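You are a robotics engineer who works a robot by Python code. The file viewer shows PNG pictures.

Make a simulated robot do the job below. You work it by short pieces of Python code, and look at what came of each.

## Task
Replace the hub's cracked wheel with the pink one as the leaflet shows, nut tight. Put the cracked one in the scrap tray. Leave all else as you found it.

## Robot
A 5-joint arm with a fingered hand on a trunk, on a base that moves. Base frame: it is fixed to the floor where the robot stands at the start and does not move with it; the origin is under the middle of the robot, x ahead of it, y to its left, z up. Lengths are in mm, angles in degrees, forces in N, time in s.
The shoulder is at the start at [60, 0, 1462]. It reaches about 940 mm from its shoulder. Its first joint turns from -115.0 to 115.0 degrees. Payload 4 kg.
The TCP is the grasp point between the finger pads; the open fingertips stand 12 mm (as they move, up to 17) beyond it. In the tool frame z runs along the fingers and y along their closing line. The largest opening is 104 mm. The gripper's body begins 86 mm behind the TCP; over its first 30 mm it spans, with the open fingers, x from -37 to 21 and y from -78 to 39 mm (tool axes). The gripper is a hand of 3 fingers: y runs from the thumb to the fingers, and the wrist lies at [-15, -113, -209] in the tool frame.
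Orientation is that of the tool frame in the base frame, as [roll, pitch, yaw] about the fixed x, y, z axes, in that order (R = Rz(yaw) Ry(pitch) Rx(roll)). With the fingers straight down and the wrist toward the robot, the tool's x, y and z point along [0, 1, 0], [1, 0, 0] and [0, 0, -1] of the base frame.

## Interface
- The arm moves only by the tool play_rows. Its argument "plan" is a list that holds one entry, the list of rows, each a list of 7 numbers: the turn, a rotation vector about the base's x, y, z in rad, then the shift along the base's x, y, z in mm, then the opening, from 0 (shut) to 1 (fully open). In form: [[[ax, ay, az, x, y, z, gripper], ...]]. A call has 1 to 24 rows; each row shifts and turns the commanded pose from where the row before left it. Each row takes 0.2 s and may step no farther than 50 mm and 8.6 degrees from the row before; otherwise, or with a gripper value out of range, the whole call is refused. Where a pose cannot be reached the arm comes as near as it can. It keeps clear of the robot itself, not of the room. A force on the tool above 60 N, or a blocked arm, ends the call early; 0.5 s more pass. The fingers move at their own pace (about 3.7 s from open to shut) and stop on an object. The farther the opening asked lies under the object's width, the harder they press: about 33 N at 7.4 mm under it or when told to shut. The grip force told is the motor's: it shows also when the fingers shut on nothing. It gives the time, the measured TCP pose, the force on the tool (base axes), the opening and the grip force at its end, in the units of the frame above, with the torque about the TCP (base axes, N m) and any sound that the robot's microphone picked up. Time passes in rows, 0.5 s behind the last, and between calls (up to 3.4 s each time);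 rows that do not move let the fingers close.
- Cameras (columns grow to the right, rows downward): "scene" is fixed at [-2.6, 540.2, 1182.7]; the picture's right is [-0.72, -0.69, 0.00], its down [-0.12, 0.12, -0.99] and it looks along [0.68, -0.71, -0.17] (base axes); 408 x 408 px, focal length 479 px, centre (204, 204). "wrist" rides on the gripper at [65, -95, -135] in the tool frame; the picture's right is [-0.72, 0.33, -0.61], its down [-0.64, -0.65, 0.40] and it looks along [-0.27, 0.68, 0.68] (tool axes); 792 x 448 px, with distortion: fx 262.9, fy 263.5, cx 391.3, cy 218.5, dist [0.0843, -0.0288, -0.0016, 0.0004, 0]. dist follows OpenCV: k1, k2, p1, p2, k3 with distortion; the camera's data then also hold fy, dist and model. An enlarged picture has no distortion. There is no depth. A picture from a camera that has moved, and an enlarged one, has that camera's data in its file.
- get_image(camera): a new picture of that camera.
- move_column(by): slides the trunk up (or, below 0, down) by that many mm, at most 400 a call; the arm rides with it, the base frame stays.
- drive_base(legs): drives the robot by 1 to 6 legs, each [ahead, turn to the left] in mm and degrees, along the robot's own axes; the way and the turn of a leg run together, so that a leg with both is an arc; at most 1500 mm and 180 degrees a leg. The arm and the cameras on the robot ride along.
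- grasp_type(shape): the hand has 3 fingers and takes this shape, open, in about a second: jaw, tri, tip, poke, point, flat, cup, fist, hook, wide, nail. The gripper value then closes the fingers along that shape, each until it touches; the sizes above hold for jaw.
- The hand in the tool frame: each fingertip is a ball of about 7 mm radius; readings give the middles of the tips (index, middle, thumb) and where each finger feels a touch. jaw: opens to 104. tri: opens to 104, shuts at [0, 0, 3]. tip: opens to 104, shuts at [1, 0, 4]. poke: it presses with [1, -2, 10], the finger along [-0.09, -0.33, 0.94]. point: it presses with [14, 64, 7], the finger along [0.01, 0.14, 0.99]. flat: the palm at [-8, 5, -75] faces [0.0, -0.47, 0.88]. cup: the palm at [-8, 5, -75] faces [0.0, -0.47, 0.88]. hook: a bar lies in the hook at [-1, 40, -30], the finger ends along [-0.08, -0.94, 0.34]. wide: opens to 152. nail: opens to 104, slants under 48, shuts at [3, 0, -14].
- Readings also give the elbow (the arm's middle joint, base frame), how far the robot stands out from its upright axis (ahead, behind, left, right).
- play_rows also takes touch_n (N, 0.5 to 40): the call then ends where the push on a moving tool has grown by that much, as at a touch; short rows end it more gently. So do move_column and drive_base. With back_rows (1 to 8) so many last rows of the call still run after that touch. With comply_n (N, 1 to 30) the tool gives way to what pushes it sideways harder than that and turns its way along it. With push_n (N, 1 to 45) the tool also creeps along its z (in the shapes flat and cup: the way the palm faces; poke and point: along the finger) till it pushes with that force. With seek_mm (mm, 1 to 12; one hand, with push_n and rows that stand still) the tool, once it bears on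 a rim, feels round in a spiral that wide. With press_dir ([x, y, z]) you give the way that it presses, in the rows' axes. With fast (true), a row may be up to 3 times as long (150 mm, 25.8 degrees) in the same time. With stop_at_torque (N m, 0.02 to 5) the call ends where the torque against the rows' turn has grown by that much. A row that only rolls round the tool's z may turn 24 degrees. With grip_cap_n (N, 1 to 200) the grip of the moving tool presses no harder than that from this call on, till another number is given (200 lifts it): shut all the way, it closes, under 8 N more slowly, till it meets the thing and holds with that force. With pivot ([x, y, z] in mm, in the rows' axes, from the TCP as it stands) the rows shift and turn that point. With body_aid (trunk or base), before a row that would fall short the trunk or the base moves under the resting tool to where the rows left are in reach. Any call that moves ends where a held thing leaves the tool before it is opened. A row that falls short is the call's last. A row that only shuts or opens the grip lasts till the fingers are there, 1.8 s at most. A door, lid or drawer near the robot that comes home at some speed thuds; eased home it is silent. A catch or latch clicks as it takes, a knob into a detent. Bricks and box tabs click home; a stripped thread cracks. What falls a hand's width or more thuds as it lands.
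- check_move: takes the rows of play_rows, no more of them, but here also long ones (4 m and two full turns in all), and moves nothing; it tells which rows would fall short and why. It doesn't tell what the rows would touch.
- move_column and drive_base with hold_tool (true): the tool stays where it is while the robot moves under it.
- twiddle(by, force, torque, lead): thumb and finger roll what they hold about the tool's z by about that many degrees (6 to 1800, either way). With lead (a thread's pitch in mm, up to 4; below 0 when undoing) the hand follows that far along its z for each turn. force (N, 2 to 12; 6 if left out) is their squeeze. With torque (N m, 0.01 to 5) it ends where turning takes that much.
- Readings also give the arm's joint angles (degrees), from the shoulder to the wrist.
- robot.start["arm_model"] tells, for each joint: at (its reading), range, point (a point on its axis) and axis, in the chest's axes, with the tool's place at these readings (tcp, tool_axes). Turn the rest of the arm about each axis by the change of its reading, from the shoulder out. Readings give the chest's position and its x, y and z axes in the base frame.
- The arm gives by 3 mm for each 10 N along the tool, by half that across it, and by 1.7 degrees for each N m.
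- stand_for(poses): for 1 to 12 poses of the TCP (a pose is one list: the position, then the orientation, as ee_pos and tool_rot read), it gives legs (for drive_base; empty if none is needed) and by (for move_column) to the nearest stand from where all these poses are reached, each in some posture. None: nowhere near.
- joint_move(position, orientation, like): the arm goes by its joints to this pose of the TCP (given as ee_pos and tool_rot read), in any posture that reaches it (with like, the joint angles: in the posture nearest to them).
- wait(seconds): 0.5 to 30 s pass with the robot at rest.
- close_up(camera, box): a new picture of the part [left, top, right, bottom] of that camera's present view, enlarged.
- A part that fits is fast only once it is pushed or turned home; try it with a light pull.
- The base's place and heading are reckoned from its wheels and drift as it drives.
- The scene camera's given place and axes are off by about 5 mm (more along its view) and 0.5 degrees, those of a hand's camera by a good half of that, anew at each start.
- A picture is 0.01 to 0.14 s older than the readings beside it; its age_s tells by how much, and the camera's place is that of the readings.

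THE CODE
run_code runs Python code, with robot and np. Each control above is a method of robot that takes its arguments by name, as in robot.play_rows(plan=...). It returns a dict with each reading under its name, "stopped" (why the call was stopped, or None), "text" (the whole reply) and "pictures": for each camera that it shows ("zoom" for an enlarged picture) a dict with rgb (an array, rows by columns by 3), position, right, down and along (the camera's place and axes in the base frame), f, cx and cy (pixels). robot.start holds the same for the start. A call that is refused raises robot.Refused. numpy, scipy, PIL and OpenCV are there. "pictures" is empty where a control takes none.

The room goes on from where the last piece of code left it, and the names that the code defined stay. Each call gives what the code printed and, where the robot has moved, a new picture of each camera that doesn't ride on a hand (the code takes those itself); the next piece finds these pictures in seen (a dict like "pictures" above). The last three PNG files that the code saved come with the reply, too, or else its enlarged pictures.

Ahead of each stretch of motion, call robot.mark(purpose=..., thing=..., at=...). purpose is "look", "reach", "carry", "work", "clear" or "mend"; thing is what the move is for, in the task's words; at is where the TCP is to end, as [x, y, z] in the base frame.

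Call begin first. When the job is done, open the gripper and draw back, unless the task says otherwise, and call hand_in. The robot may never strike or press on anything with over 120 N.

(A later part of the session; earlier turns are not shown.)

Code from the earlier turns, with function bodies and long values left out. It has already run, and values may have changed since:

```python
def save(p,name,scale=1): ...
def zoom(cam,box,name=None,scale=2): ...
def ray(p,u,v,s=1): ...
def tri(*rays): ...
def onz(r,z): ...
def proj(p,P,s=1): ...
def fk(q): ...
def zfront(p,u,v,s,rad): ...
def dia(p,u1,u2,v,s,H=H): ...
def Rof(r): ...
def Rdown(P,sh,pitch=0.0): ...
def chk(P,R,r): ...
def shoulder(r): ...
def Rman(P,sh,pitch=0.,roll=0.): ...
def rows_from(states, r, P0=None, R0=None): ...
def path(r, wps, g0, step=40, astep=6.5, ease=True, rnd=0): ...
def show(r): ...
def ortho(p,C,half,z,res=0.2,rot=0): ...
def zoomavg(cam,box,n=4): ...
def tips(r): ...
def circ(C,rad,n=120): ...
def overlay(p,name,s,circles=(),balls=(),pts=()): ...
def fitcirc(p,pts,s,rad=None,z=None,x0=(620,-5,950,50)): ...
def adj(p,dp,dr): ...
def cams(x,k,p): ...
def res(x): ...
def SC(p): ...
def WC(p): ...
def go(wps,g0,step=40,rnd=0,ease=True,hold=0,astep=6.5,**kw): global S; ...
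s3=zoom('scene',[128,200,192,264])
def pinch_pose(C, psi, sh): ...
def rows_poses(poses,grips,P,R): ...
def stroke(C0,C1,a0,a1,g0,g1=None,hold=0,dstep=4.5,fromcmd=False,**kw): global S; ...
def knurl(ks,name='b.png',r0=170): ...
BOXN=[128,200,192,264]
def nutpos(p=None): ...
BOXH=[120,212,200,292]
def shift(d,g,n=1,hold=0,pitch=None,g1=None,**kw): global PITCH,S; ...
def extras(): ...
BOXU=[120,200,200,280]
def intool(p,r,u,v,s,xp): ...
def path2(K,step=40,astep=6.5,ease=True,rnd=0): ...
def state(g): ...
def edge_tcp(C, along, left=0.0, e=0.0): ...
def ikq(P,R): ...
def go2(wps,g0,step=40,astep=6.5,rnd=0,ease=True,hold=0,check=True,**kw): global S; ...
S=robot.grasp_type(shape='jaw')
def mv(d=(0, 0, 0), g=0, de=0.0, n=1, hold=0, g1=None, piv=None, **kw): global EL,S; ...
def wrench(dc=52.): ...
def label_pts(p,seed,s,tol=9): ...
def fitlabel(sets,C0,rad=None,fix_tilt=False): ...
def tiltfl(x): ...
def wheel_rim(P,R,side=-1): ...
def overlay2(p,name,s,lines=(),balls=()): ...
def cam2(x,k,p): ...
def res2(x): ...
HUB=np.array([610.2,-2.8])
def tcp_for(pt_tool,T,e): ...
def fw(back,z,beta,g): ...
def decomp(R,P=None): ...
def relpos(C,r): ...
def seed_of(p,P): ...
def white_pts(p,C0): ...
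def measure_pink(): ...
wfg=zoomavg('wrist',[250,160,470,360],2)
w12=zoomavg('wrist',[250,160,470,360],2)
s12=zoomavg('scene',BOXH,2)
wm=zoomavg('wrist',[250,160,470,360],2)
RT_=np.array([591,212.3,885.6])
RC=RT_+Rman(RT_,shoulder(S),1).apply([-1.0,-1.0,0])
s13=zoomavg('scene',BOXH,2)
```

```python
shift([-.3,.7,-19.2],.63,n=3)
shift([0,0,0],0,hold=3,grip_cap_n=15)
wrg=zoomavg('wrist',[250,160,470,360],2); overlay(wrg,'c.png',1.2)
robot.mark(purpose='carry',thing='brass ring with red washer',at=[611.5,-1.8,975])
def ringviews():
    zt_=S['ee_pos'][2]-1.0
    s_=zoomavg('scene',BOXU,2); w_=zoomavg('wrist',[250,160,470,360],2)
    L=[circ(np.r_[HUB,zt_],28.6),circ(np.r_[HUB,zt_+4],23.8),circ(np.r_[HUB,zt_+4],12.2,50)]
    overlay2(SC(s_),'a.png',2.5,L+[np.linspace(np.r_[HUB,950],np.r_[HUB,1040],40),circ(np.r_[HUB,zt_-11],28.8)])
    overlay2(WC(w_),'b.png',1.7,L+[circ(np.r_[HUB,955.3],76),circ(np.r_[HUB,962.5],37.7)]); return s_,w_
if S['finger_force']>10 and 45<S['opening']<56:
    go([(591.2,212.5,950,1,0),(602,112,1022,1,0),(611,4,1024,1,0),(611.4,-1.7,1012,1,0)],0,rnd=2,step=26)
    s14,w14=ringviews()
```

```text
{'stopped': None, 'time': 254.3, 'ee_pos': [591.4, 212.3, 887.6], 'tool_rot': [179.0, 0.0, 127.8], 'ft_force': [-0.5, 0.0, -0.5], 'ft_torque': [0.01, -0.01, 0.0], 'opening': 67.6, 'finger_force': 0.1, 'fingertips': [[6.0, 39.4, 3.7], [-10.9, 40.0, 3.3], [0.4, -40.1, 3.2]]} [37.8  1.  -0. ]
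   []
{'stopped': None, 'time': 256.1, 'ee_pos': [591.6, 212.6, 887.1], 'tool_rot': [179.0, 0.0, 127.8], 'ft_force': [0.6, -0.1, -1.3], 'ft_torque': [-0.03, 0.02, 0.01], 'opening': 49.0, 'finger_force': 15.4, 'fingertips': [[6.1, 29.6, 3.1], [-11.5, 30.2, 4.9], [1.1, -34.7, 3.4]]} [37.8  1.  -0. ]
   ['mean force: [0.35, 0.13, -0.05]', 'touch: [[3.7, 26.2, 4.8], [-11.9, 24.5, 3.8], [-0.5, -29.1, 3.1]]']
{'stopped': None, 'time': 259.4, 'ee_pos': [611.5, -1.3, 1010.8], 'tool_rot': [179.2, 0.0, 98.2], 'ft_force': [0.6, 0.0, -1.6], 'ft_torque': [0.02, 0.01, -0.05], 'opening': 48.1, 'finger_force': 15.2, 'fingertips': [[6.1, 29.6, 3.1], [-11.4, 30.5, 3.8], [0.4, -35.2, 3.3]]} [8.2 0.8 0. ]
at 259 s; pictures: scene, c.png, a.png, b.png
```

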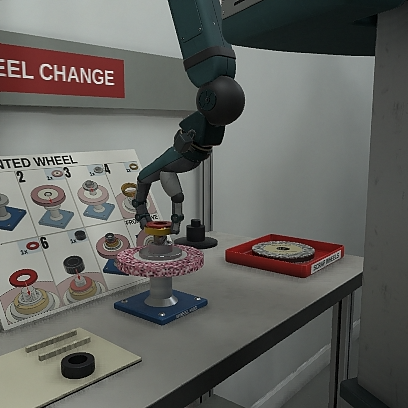

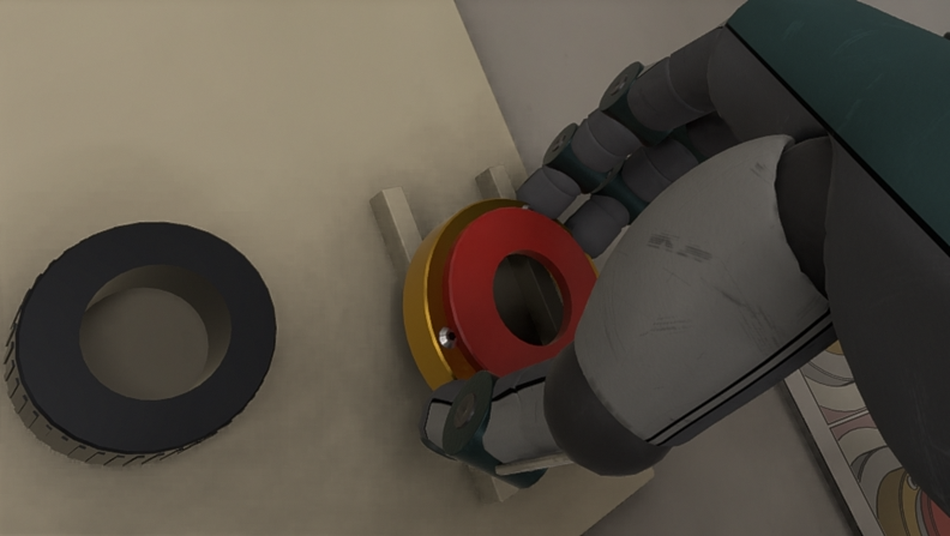

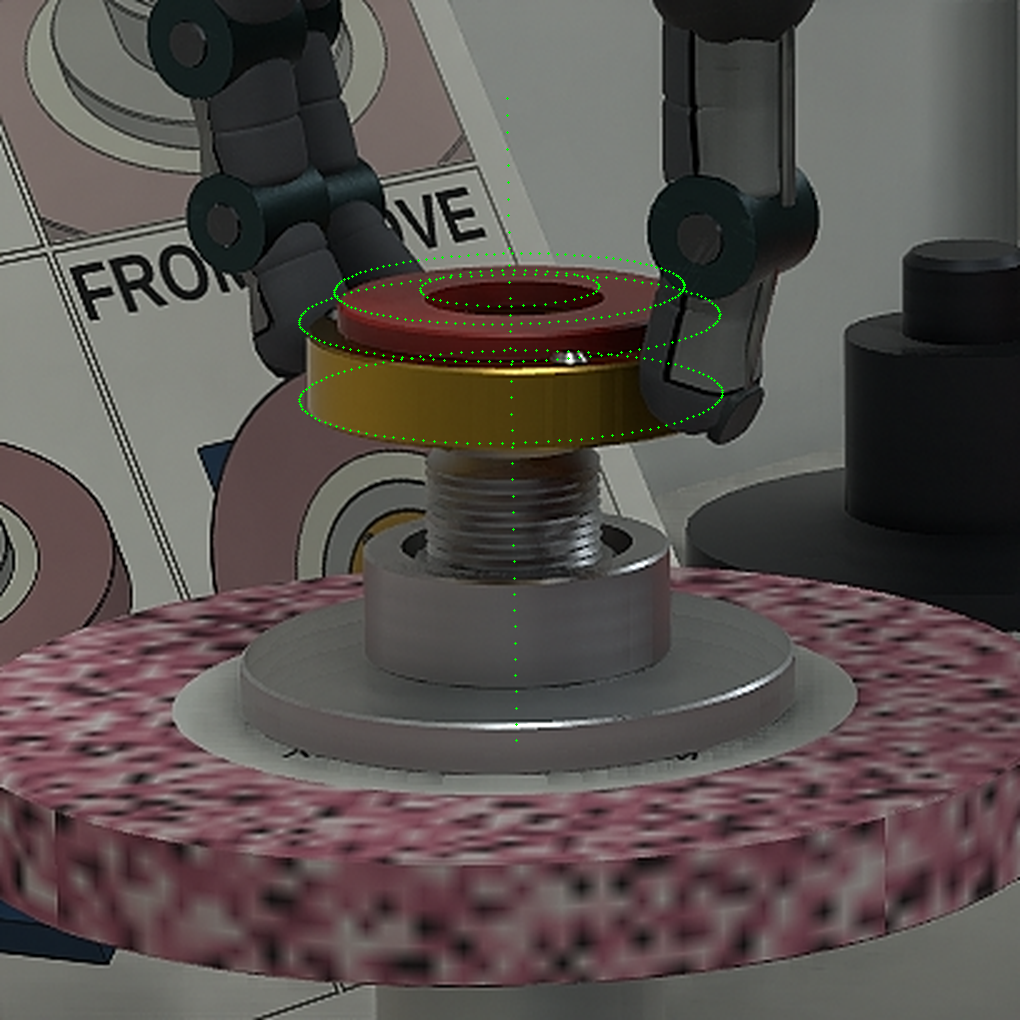

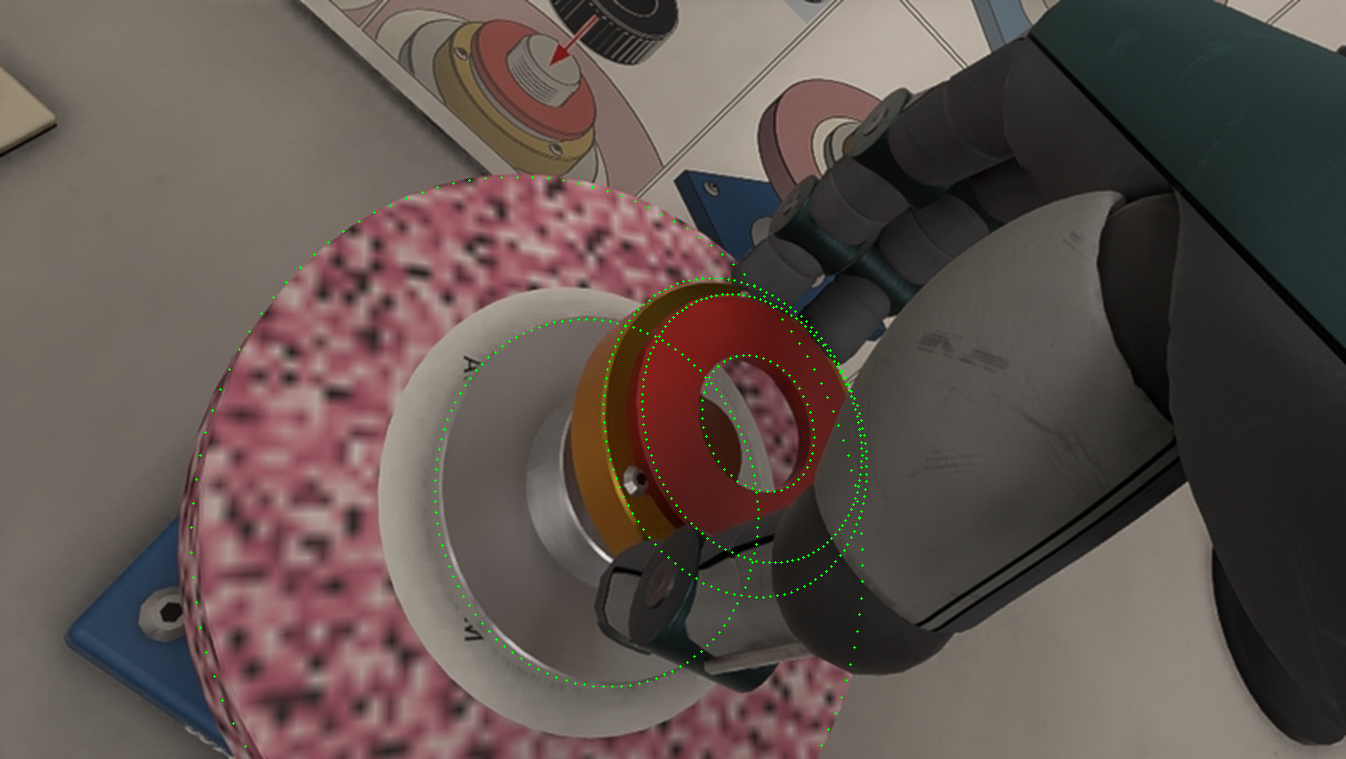

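```python
shift([.5,.2,-12],0,n=2)
shift([0,0,-24],0,n=8,touch_n=4)
s15=zoomavg('scene',BOXH,2); overlay2(SC(s15),'a.png',2.5,[])
w15=zoomavg('wrist',[250,160,470,360],2); overlay(WC(w15),'b.png',1.5)
```

```text
{'stopped': None, 'time': 260.2, 'ee_pos': [612.1, -3.2, 997.8], 'tool_rot': [179.3, 0.0, 98.3], 'ft_force': [-0.2, 0.1, -1.0], 'ft_torque': [0.0, 0.01, -0.01], 'opening': 48.1, 'finger_force': 15.0, 'fingertips': [[6.1, 29.6, 3.1], [-11.4, 30.5, 3.8], [0.4, -35.2, 3.3]]} [ 8.3  0.7 -0. ]
   ['touch: [[3.6, 25.2, 3.6], [-11.4, 25.2, 4.8], [0.2, -30.0, 2.9]]']
{'stopped': "stopped in row 8: the force on the tool changed by as much as was asked; the commanded pose now lies on the row's line, as far along as the tool got", 'time': 262.6, 'ee_pos': [610.5, -2.7, 976.3], 'tool_rot': [179.3, 0.0, 98.3], 'ft_force': [-0.2, 0.0, -0.7], 'ft_torque': [-0.01, 0.01, 0.01], 'opening': 48.1, 'finger_force': 15.1, 'fingertips': [[6.1, 29.6, 3.1], [-11.4, 30.5, 3.8], [1.3, -34.4, 2.6]]} [ 8.3  0.7 -0. ]
   ['touch: [[3.7, 24.8, 3.9], [-10.9, 24.4, 3.9], [0.0, -30.1, 2.7]]', "stopped in row 8: the force on the tool changed by as much as was asked; the commanded pose now lies on the row's line, as far along as the tool got"]
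at 263 s; pictures: scene, a.png, b.png
```

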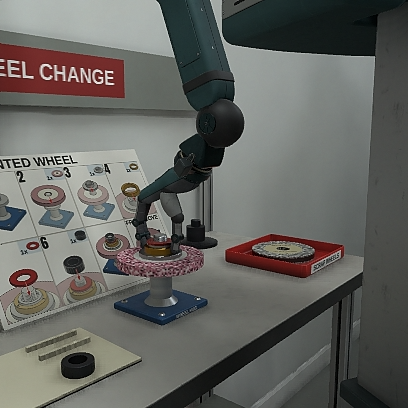

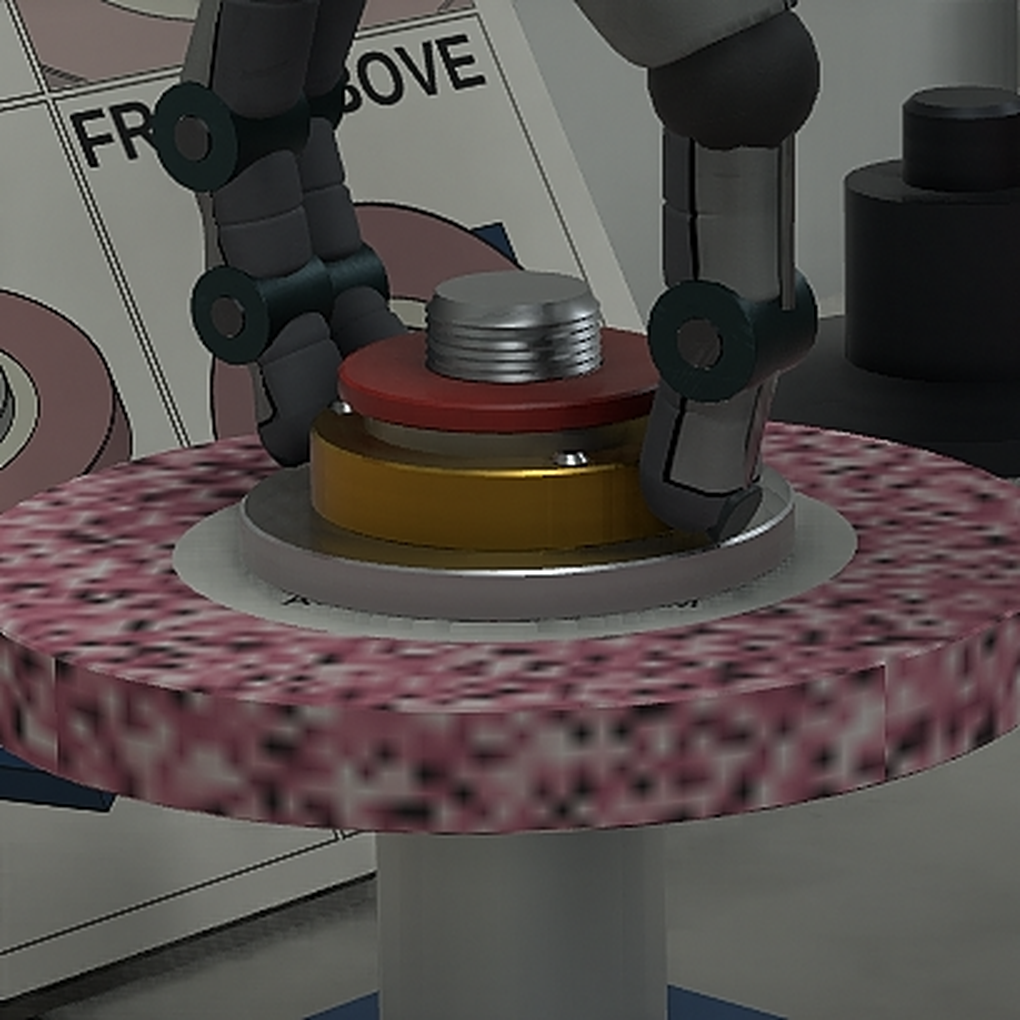

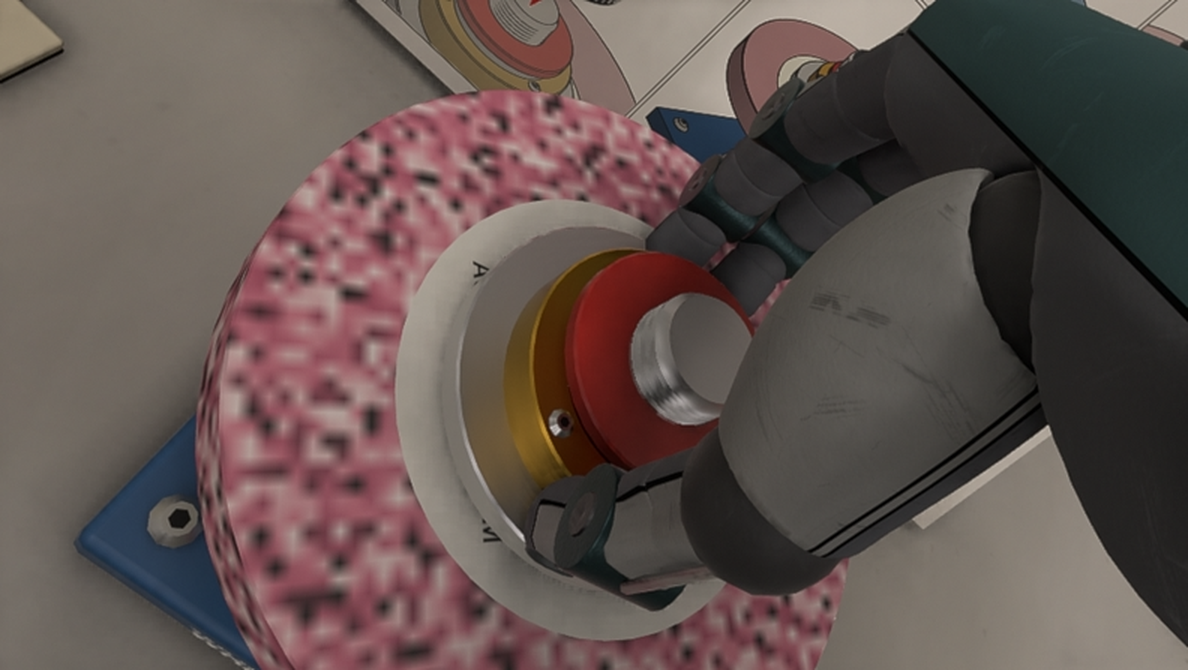

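```python
robot.mark(purpose='clear',thing='brass ring with red washer',at=[611,-2,1015])
shift([0,0,0.8],.72)
robot.mark(purpose='reach',thing='nut',at=[512.2,229,880])
go([(611,-2,1018,.7,.85),(562,115,1005,0,1)],.72,rnd=2,step=36)
S=robot.grasp_type(shape='tip')
go([(512.2,229,950,0,.65),(512.2,229,902,0,.56)],1,rnd=2,step=30); PITCH=0
wm=zoomavg('wrist',[250,160,470,360],2)
overlay(WC(wm),'a.png',1.7,balls=tips(S)[[0,2]],circles=[((511.9,228.7,881.5),20.8),((511.9,228.7,881.5),12.2)])
s13=zoomavg('scene',BOXN,2); overlay(SC(s13),'b.png',2)
```

```text
{'stopped': None, 'time': 263.9, 'ee_pos': [611.6, -1.4, 977.1], 'tool_rot': [179.2, 0.0, 98.2], 'ft_force': [0.2, 0.2, 0.0], 'ft_torque': [0.04, -0.01, -0.05], 'opening': 77.6, 'finger_force': 0.0, 'fingertips': [[5.8, 45.2, 3.5], [-10.6, 44.9, 4.7], [0.8, -46.0, 2.8]]} [8.2 0.8 0. ]
   []
{'stopped': None, 'time': 265.8, 'ee_pos': [562.5, 114.5, 1004.3], 'tool_rot': [-180.0, 0.1, 118.2], 'ft_force': [0.3, -0.4, 1.5], 'ft_torque': [-0.01, 0.0, 0.05], 'opening': 103.1, 'finger_force': 0.0, 'fingertips': [[5.6, 58.2, 2.4], [-10.7, 58.8, 3.9], [0.3, -60.3, 1.4]]} [28.07 -0.   -0.17]
{'stopped': None, 'time': 269.4, 'ee_pos': [511.1, 227.5, 901.9], 'tool_rot': [-179.9, 0.1, 136.7], 'ft_force': [-0.3, 0.5, -0.2], 'ft_torque': [0.0, 0.01, 0.01], 'opening': 58.3, 'finger_force': 0.0, 'fingertips': [[0.0, 35.7, 4.1], [-8.7, -3.5, -48.5], [0.2, -37.3, 3.0]]} [46.57 -0.1  -0.17]
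at 269 s; pictures: scene, a.png, b.png
```

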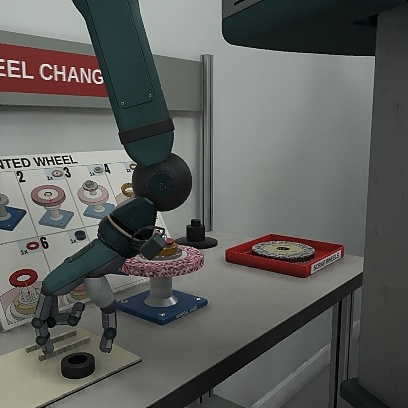

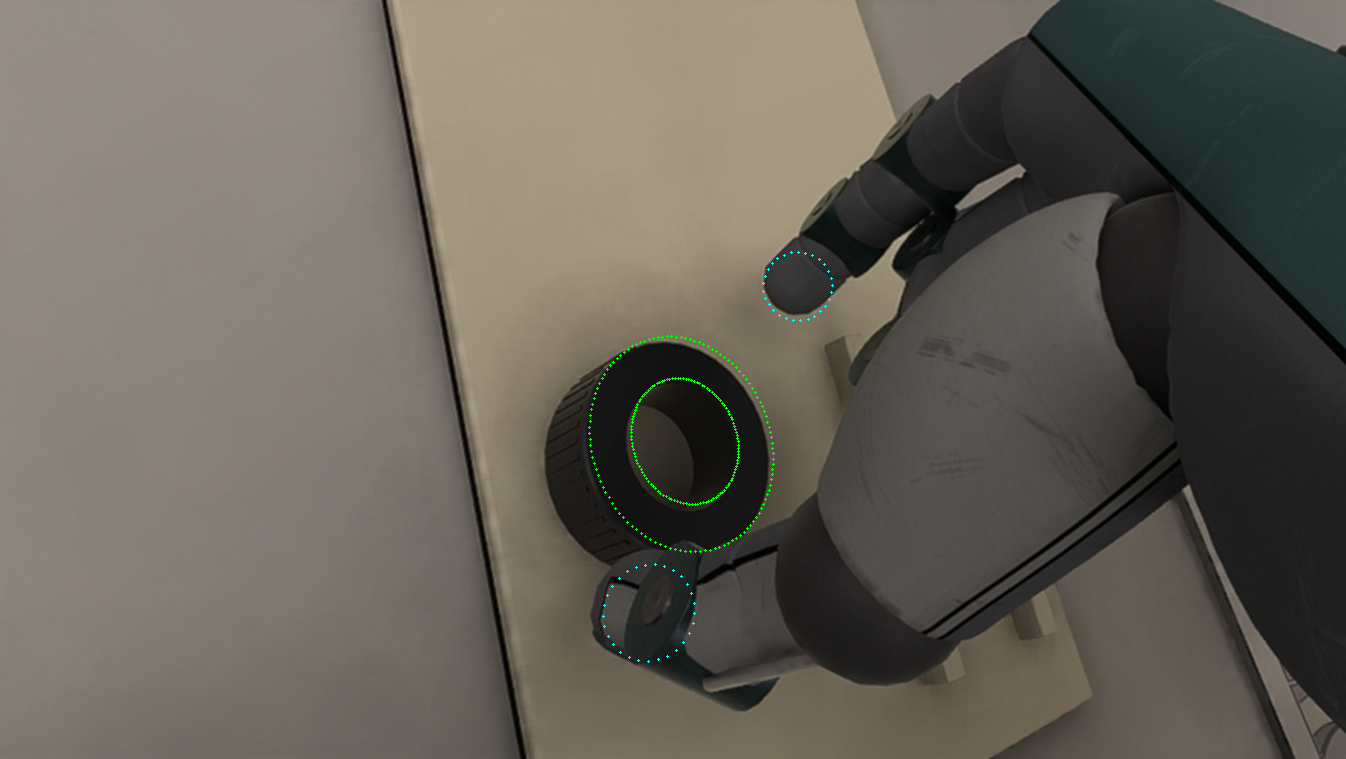

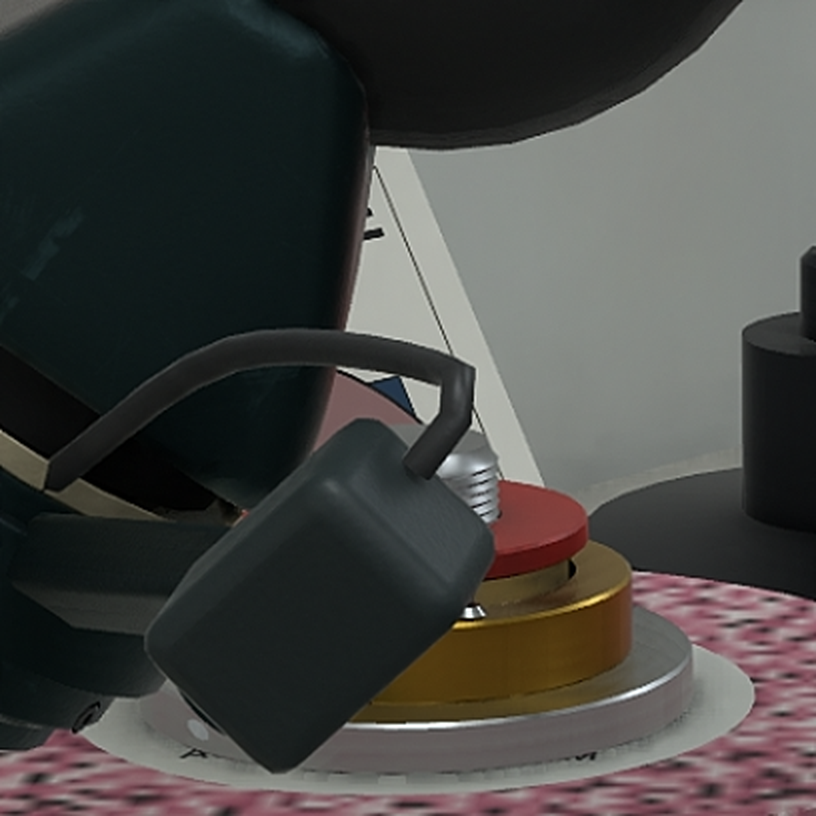

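```python
shift([.4,.6,-22],.48,n=3)
shift([0,0,0],0,hold=3,grip_cap_n=12)
robot.mark(purpose='carry',thing='nut',at=[610.7,-2.9,1004.5])
def nutviews():
    zt_=S['ee_pos'][2]+1.6
    s_=zoomavg('scene',BOXN,2); w_=zoomavg('wrist',[270,180,450,340],2); print('nut (right, rise)',nutpos(s_)[:3])
    L=[circ(np.r_[HUB,zt_],20.8),circ(np.r_[HUB,zt_],12.2,50)]
    overlay2(SC(s_),'a.png',2.5,L+[np.linspace(np.r_[HUB,950],np.r_[HUB,1040],40)])
    overlay2(WC(w_),'b.png',1.7,L+[circ(np.r_[HUB,955.3],76),circ(np.r_[HUB,962.5],37.7),circ(np.r_[HUB,982.3],23.8)]); return s_,w_
if S['finger_force']>8 and 30<S['opening']<40:
    go([(512,229,945,0,0),(562,115,1022,0,0),(609,3,1026,0,0),(610.7,-2.9,1012,0,0)],0,rnd=2,step=36)
    s16,w16=nutviews()
```

```text
{'stopped': None, 'time': 270.4, 'ee_pos': [512.7, 229.8, 880.3], 'tool_rot': [-179.8, 0.1, 136.7], 'ft_force': [0.1, -0.4, 0.7], 'ft_torque': [0.03, -0.06, -0.02], 'opening': 49.3, 'finger_force': 0.0, 'fingertips': [[0.4, 32.0, 4.1], [-9.2, -2.9, -47.2], [0.5, -32.1, 3.1]]} [46.57 -0.2  -0.17]
   []
{'stopped': None, 'time': 272.4, 'ee_pos': [512.5, 229.7, 880.1], 'tool_rot': [-179.8, 0.1, 136.7], 'ft_force': [0.4, 0.1, 0.2], 'ft_torque': [-0.03, 0.03, 0.02], 'opening': 35.3, 'finger_force': 12.2, 'fingertips': [[-0.2, 23.2, 3.8], [-8.8, -2.8, -56.6], [-0.2, -26.8, 3.1]]} [46.57 -0.2  -0.17]
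   ['mean force: [-0.03, 0.17, 0.11]', 'touch: [[0.1, 17.2, 4.7], -, [-0.4, -22.0, 3.2]]']
{'stopped': None, 'time': 275.3, 'ee_pos': [611.2, -3.0, 1013.3], 'tool_rot': [179.6, 0.1, 98.3], 'ft_force': [0.3, 0.2, -2.1], 'ft_torque': [0.0, 0.04, -0.04], 'opening': 35.1, 'finger_force': 11.4, 'fingertips': [[-0.2, 23.2, 3.8], [-8.7, -1.3, -58.6], [-0.2, -26.8, 3.1]]} [ 8.17  0.4  -0.16]
nut (right, rise) (-0.17, 14.85, 0.96)
at 275 s; pictures: scene, a.png, b.png
```

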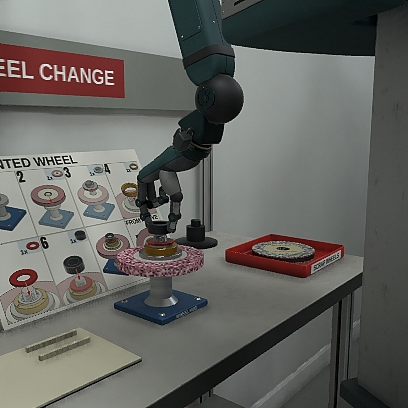

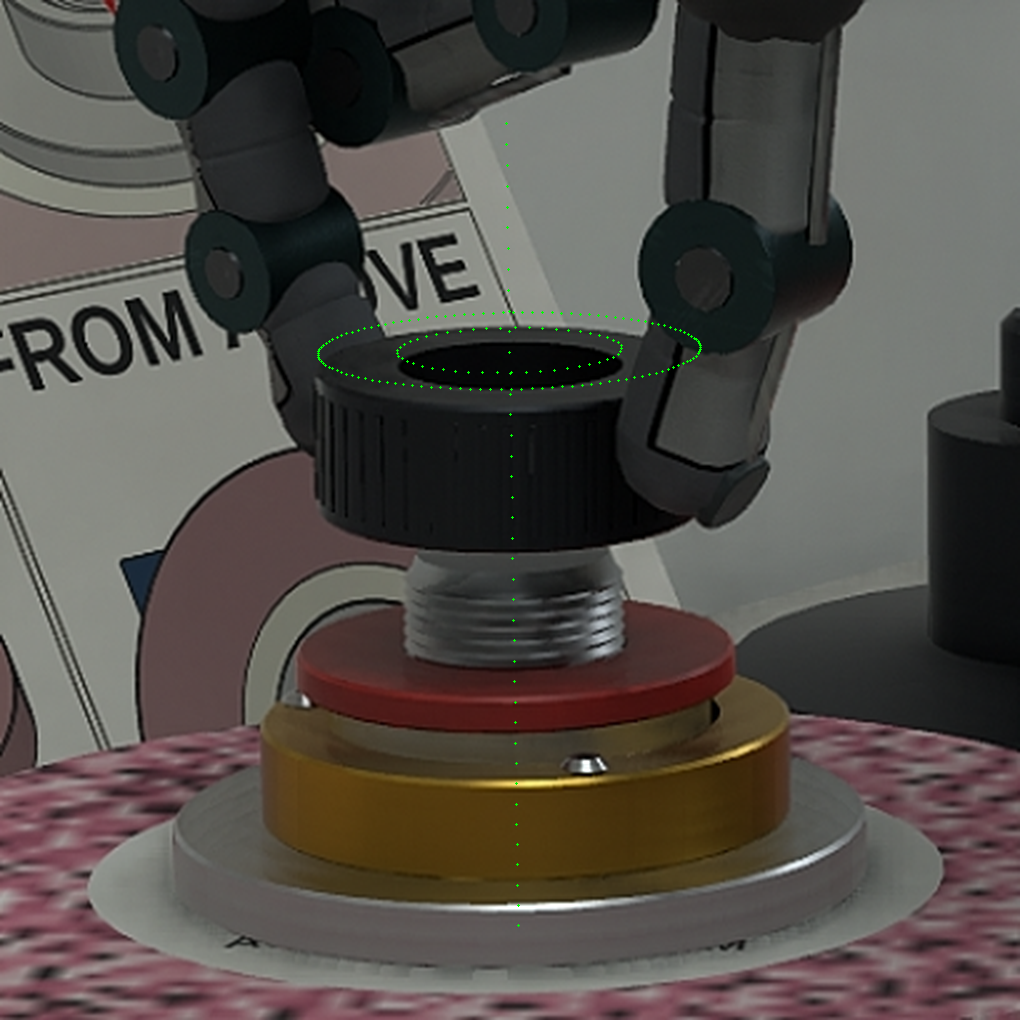

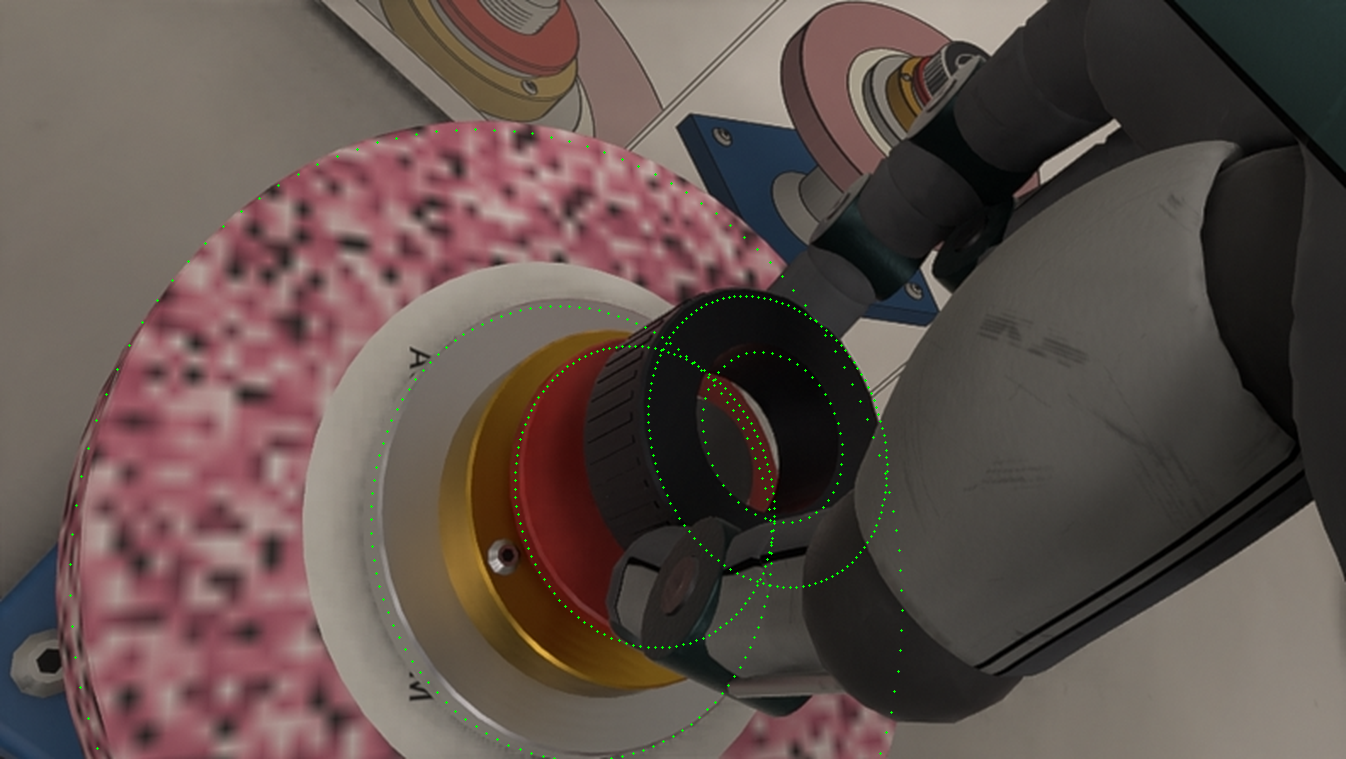

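```python
shift([0,0,-8.3],0,n=4,touch_n=3)
q=nutpos(); print(q[:3])
robot.mark(purpose='work',thing='nut',at=[610.7,-2.9,996])
if q[1]<8.3 and abs(q[0])<.8:
    S=robot.twiddle(by=130,force=6); print(S['text'])
s16,w16=nutviews()
```

```text
{'stopped': "stopped in row 4: the force on the tool changed by as much as was asked; the commanded pose now lies on the row's line, as far along as the tool got", 'time': 276.8, 'ee_pos': [611.4, -2.5, 1004.7], 'tool_rot': [179.7, 0.2, 98.3], 'ft_force': [-0.3, -0.3, -1.3], 'ft_torque': [-0.01, 0.07, 0.01], 'opening': 35.3, 'finger_force': 12.2, 'fingertips': [[-0.2, 23.2, 3.8], [-8.7, -1.3, -58.6], [-0.2, -26.8, 3.1]]} [ 8.04  0.3  -0.33]
   ['touch: [[-0.1, 19.8, 4.0], -, [-0.1, -20.9, 2.8]]', "stopped in row 4: the force on the tool changed by as much as was asked; the commanded pose now lies on the row's line, as far along as the tool got"]
(-0.1, 7.54, 0.96)
time: 287.6
ee_pos: [609.5, -3.4, 1004.9]
tool_rot: [179.6, 0.2, 98.3]
ft_force: [0.2, -0.6, 0.4]
ft_torque: [0.0, -0.01, 0.0]
opening: 40.9
finger_force: 0.0
shape: tip
fingertips: [[9.4, 27.6, 4.2], [-10.2, -2.8, -51.3], [-8.8, -29.2, 3.2]]
joint angles: [-32.9, 66.6, 0.0, 131.5, 0.0, -55.5, -0.2]
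elbow: [573.0, -24.9, 1563.0]
trunk travel left (down, up): [-975.0, 15.0]
robot x, y, heading: [198.8, -44.1, -24.4]
stands out: [412.0, 286.0, 326.0, 326.0]
chest position: [197.6, -43.9, 1462.2]
chest axes: [[0.9079, -0.4191, 0.0], [0.4191, 0.9079, -0.0002], [0.0001, 0.0002, 1.0]]
fingers rolled: 128.0
strokes: 5
nut (right, rise) (-0.08, 6.8, 0.96)
at 288 s; pictures: scene, a.png, b.png
```

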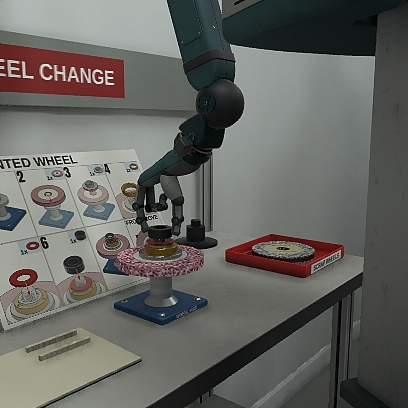

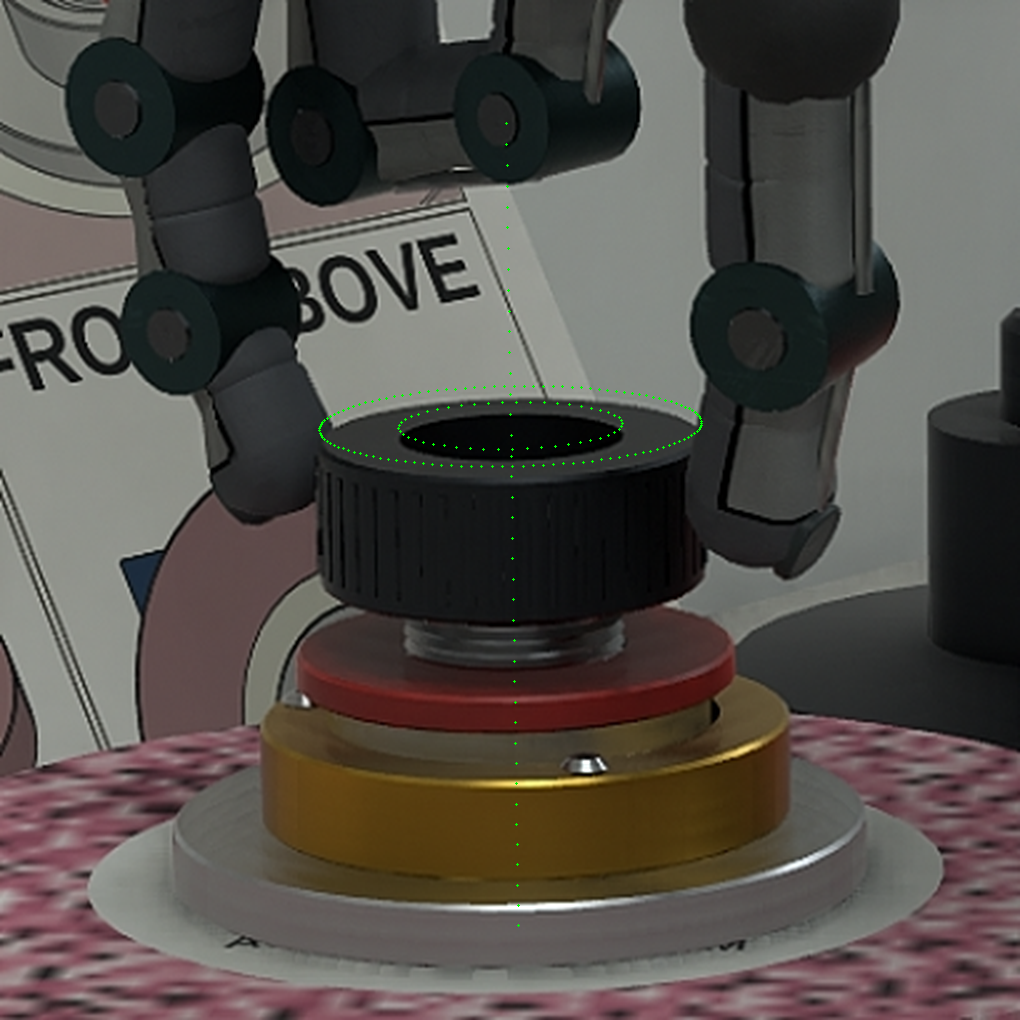

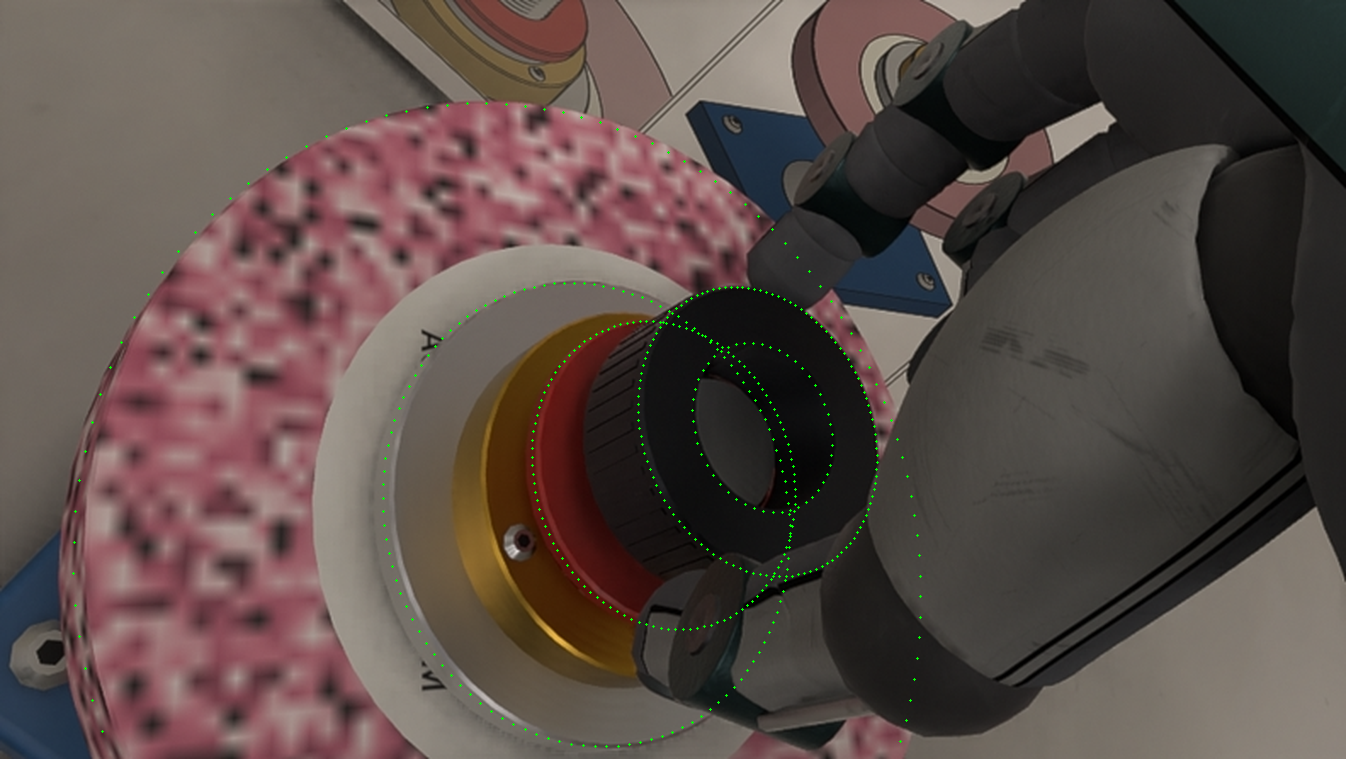

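```python
shift([.3,.3,-5],.44)
last=6.8
for i in range(2):
    S=robot.twiddle(by=420,force=6); print(S['fingers rolled'],S['strokes'],S['stopped'],S['time'],S['ee_pos'],S['opening'],S['text'].split('\n')[-1])
    q=nutpos(); print(q[:3])
    if last-q[1]<1.8: break
    last=q[1]
else:
    shift([0,0,-3.8],.44)
    S=robot.twiddle(by=420,force=8); print(S['text'])
s16,w16=nutviews()
```

```text
{'stopped': None, 'time': 288.2, 'ee_pos': [610.1, -2.9, 999.9], 'tool_rot': [179.6, 0.2, 98.3], 'ft_force': [0.9, 1.5, 0.2], 'ft_torque': [-0.01, 0.01, 0.0], 'opening': 45.1, 'finger_force': 0.1, 'fingertips': [[-0.4, 30.3, 4.1], [-8.6, -3.5, -48.6], [0.1, -29.9, 3.0]]} [ 8.04  0.4  -0.33]
   []
399.0 12 None 314.9 [609.9, -2.8, 1000.0] 42.9 strokes: 12
(0.01, 4.39, 0.96)
415.0 12 None 341.3 [609.9, -2.9, 1000.0] 41.7 strokes: 12
(-0.03, 2.01, 0.98)
{'stopped': None, 'time': 342.0, 'ee_pos': [611.2, -3.8, 997.2], 'tool_rot': [179.6, 0.1, 98.3], 'ft_force': [-0.1, -0.6, -0.3], 'ft_torque': [0.0, 0.01, 0.02], 'opening': 45.2, 'finger_force': 0.0, 'fingertips': [[0.4, 30.2, 3.8], [-8.6, -4.2, -47.7], [0.3, -29.9, 2.8]]} [ 8.17  0.4  -0.16]
   []
time: 366.7
ee_pos: [611.7, -2.8, 997.6]
tool_rot: [179.6, 0.1, 98.3]
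ft_force: [-0.5, -0.9, 0.0]
mean force: [-0.14, 0.0, 0.0]
ft_torque: [-0.01, -0.02, 0.02]
opening: 42.9
finger_force: 0.1
shape: tip
fingertips: [[-1.2, 29.2, 4.3], [-8.8, -2.1, -51.1], [0.8, -31.4, 2.7]]
joint angles: [-32.9, 68.2, 0.0, 130.4, 0.0, -55.9, -0.2]
elbow: [576.1, -21.8, 1554.5]
trunk travel left (down, up): [-975.0, 15.0]
robot x, y, heading: [198.9, -44.1, -24.4]
stands out: [415.0, 286.0, 326.0, 326.0]
chest position: [197.7, -44.3, 1462.2]
chest axes: [[0.9078, -0.4194, -0.0001], [0.4194, 0.9078, 0.0001], [0.0001, -0.0001, 1.0]]
fingers rolled: 386.0
strokes: 11
stopped: it turns too hard, or the strokes slip, at about 0.40 N m
nut (right, rise) (0.01, 0.0, 1.0)
at 367 s; pictures: scene, a.png, b.png
```

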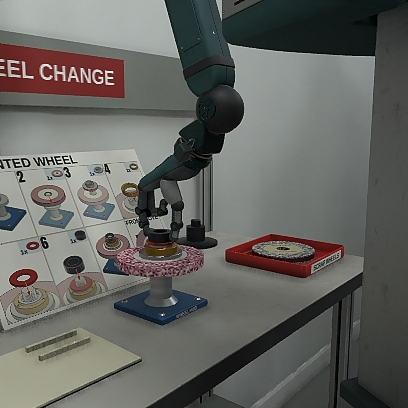

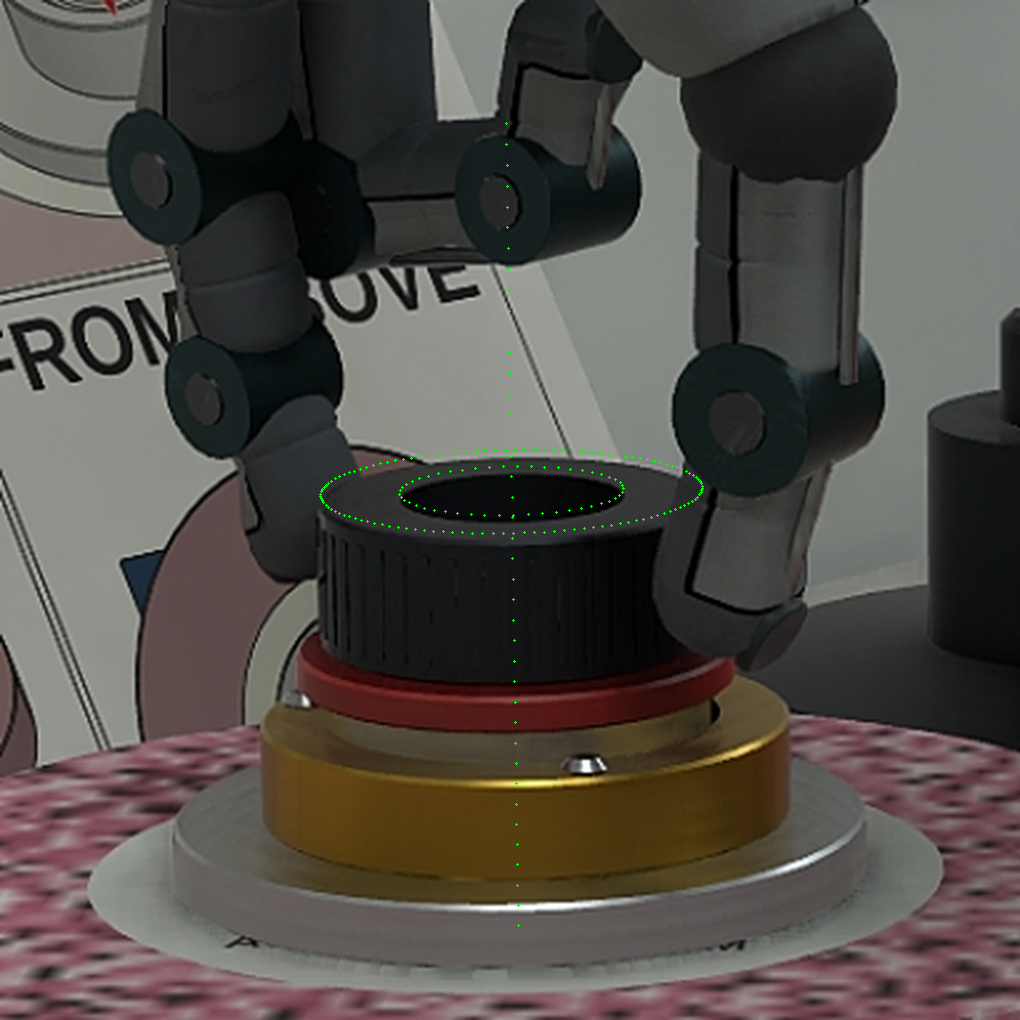

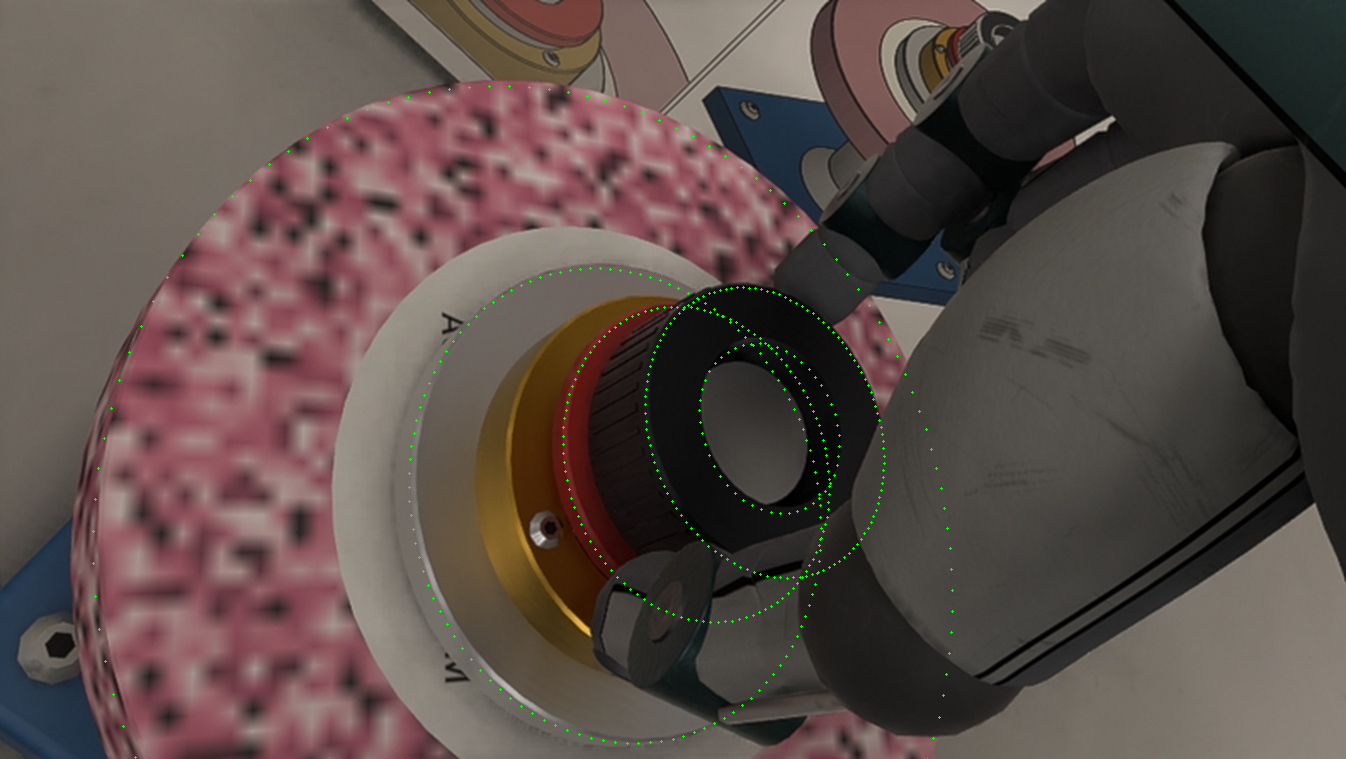

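```python
BOXK=[144,222,176,254]
k0=zoomavg('scene',BOXK,4); ks=[s3,zoomavg('scene',BOXN,3)]
shift([-.3,0,-1],.42,hold=3,g1=0,grip_cap_n=200)
NC=np.array([610.8,-3.0,992.3])
stroke(NC,NC,0,-15,0,dstep=3,fromcmd=True); ks.append(zoomavg('scene',BOXN,3))
if S['stopped'] is None and S['opening']>25:
    stroke(NC,NC,-15,-24,0,dstep=3,fromcmd=True); ks.append(zoomavg('scene',BOXN,3))
print([nutpos(k)[:3] for k in ks])
overlay(SC(ks[-1]),'a.png',2.5,balls=tips(S)[[0,2]]); knurl(ks,r0=195)
```

```text
{'stopped': None, 'time': 368.3, 'ee_pos': [610.5, -2.8, 996.6], 'tool_rot': [179.6, 0.1, 98.3], 'ft_force': [-0.1, -0.3, -0.3], 'ft_torque': [-0.01, -0.02, 0.02], 'opening': 29.0, 'finger_force': 33.1, 'fingertips': [[-0.2, 22.4, 3.9], [-8.9, -4.0, -55.0], [-0.5, -25.0, 2.8]]} [ 8.17  0.4  -0.16]
   ['mean force: [0.18, -0.29, 0.26]', 'touch: [[0.7, 19.1, 4.0], -, [0.0, -21.1, 2.1]]']
{'stopped': None, 'time': 369.7, 'ee_pos': [610.0, -1.1, 996.5], 'tool_rot': [179.8, -10.1, 83.6], 'ft_force': [0.3, 2.3, 0.5], 'ft_torque': [-0.04, 0.07, 0.29], 'opening': 29.0, 'finger_force': 32.9, 'fingertips': [[2.2, 22.9, 4.1], [-9.2, -1.5, -58.5], [-6.7, -24.8, 2.7]]} [ 6.61  1.35 16.42]
touch [[1.7, 19.9, 4.2], None, [-6.4, -19.8, 2.9]] mean None []
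{'stopped': None, 'time': 370.8, 'ee_pos': [610.0, 0.6, 995.5], 'tool_rot': [-179.9, -17.2, 75.1], 'ft_force': [3.6, -3.4, -0.4], 'ft_torque': [-0.08, 0.1, 0.66], 'opening': 27.8, 'finger_force': 32.5, 'fingertips': [[2.2, 22.9, 4.1], [-9.2, -1.5, -58.5], [-9.2, -24.4, 2.0]]} [ 6.6   3.19 27.27]
touch [[1.5, 20.5, 4.6], None, [-8.3, -20.3, 2.3]] mean None []
[(0.0, 0.0, 1.0), (0.01, 0.0, 1.0), (-0.0, 0.0, 0.97), (-0.4, 0.01, 0.87)]
at 371 s; pictures: scene, a.png, b.png
```

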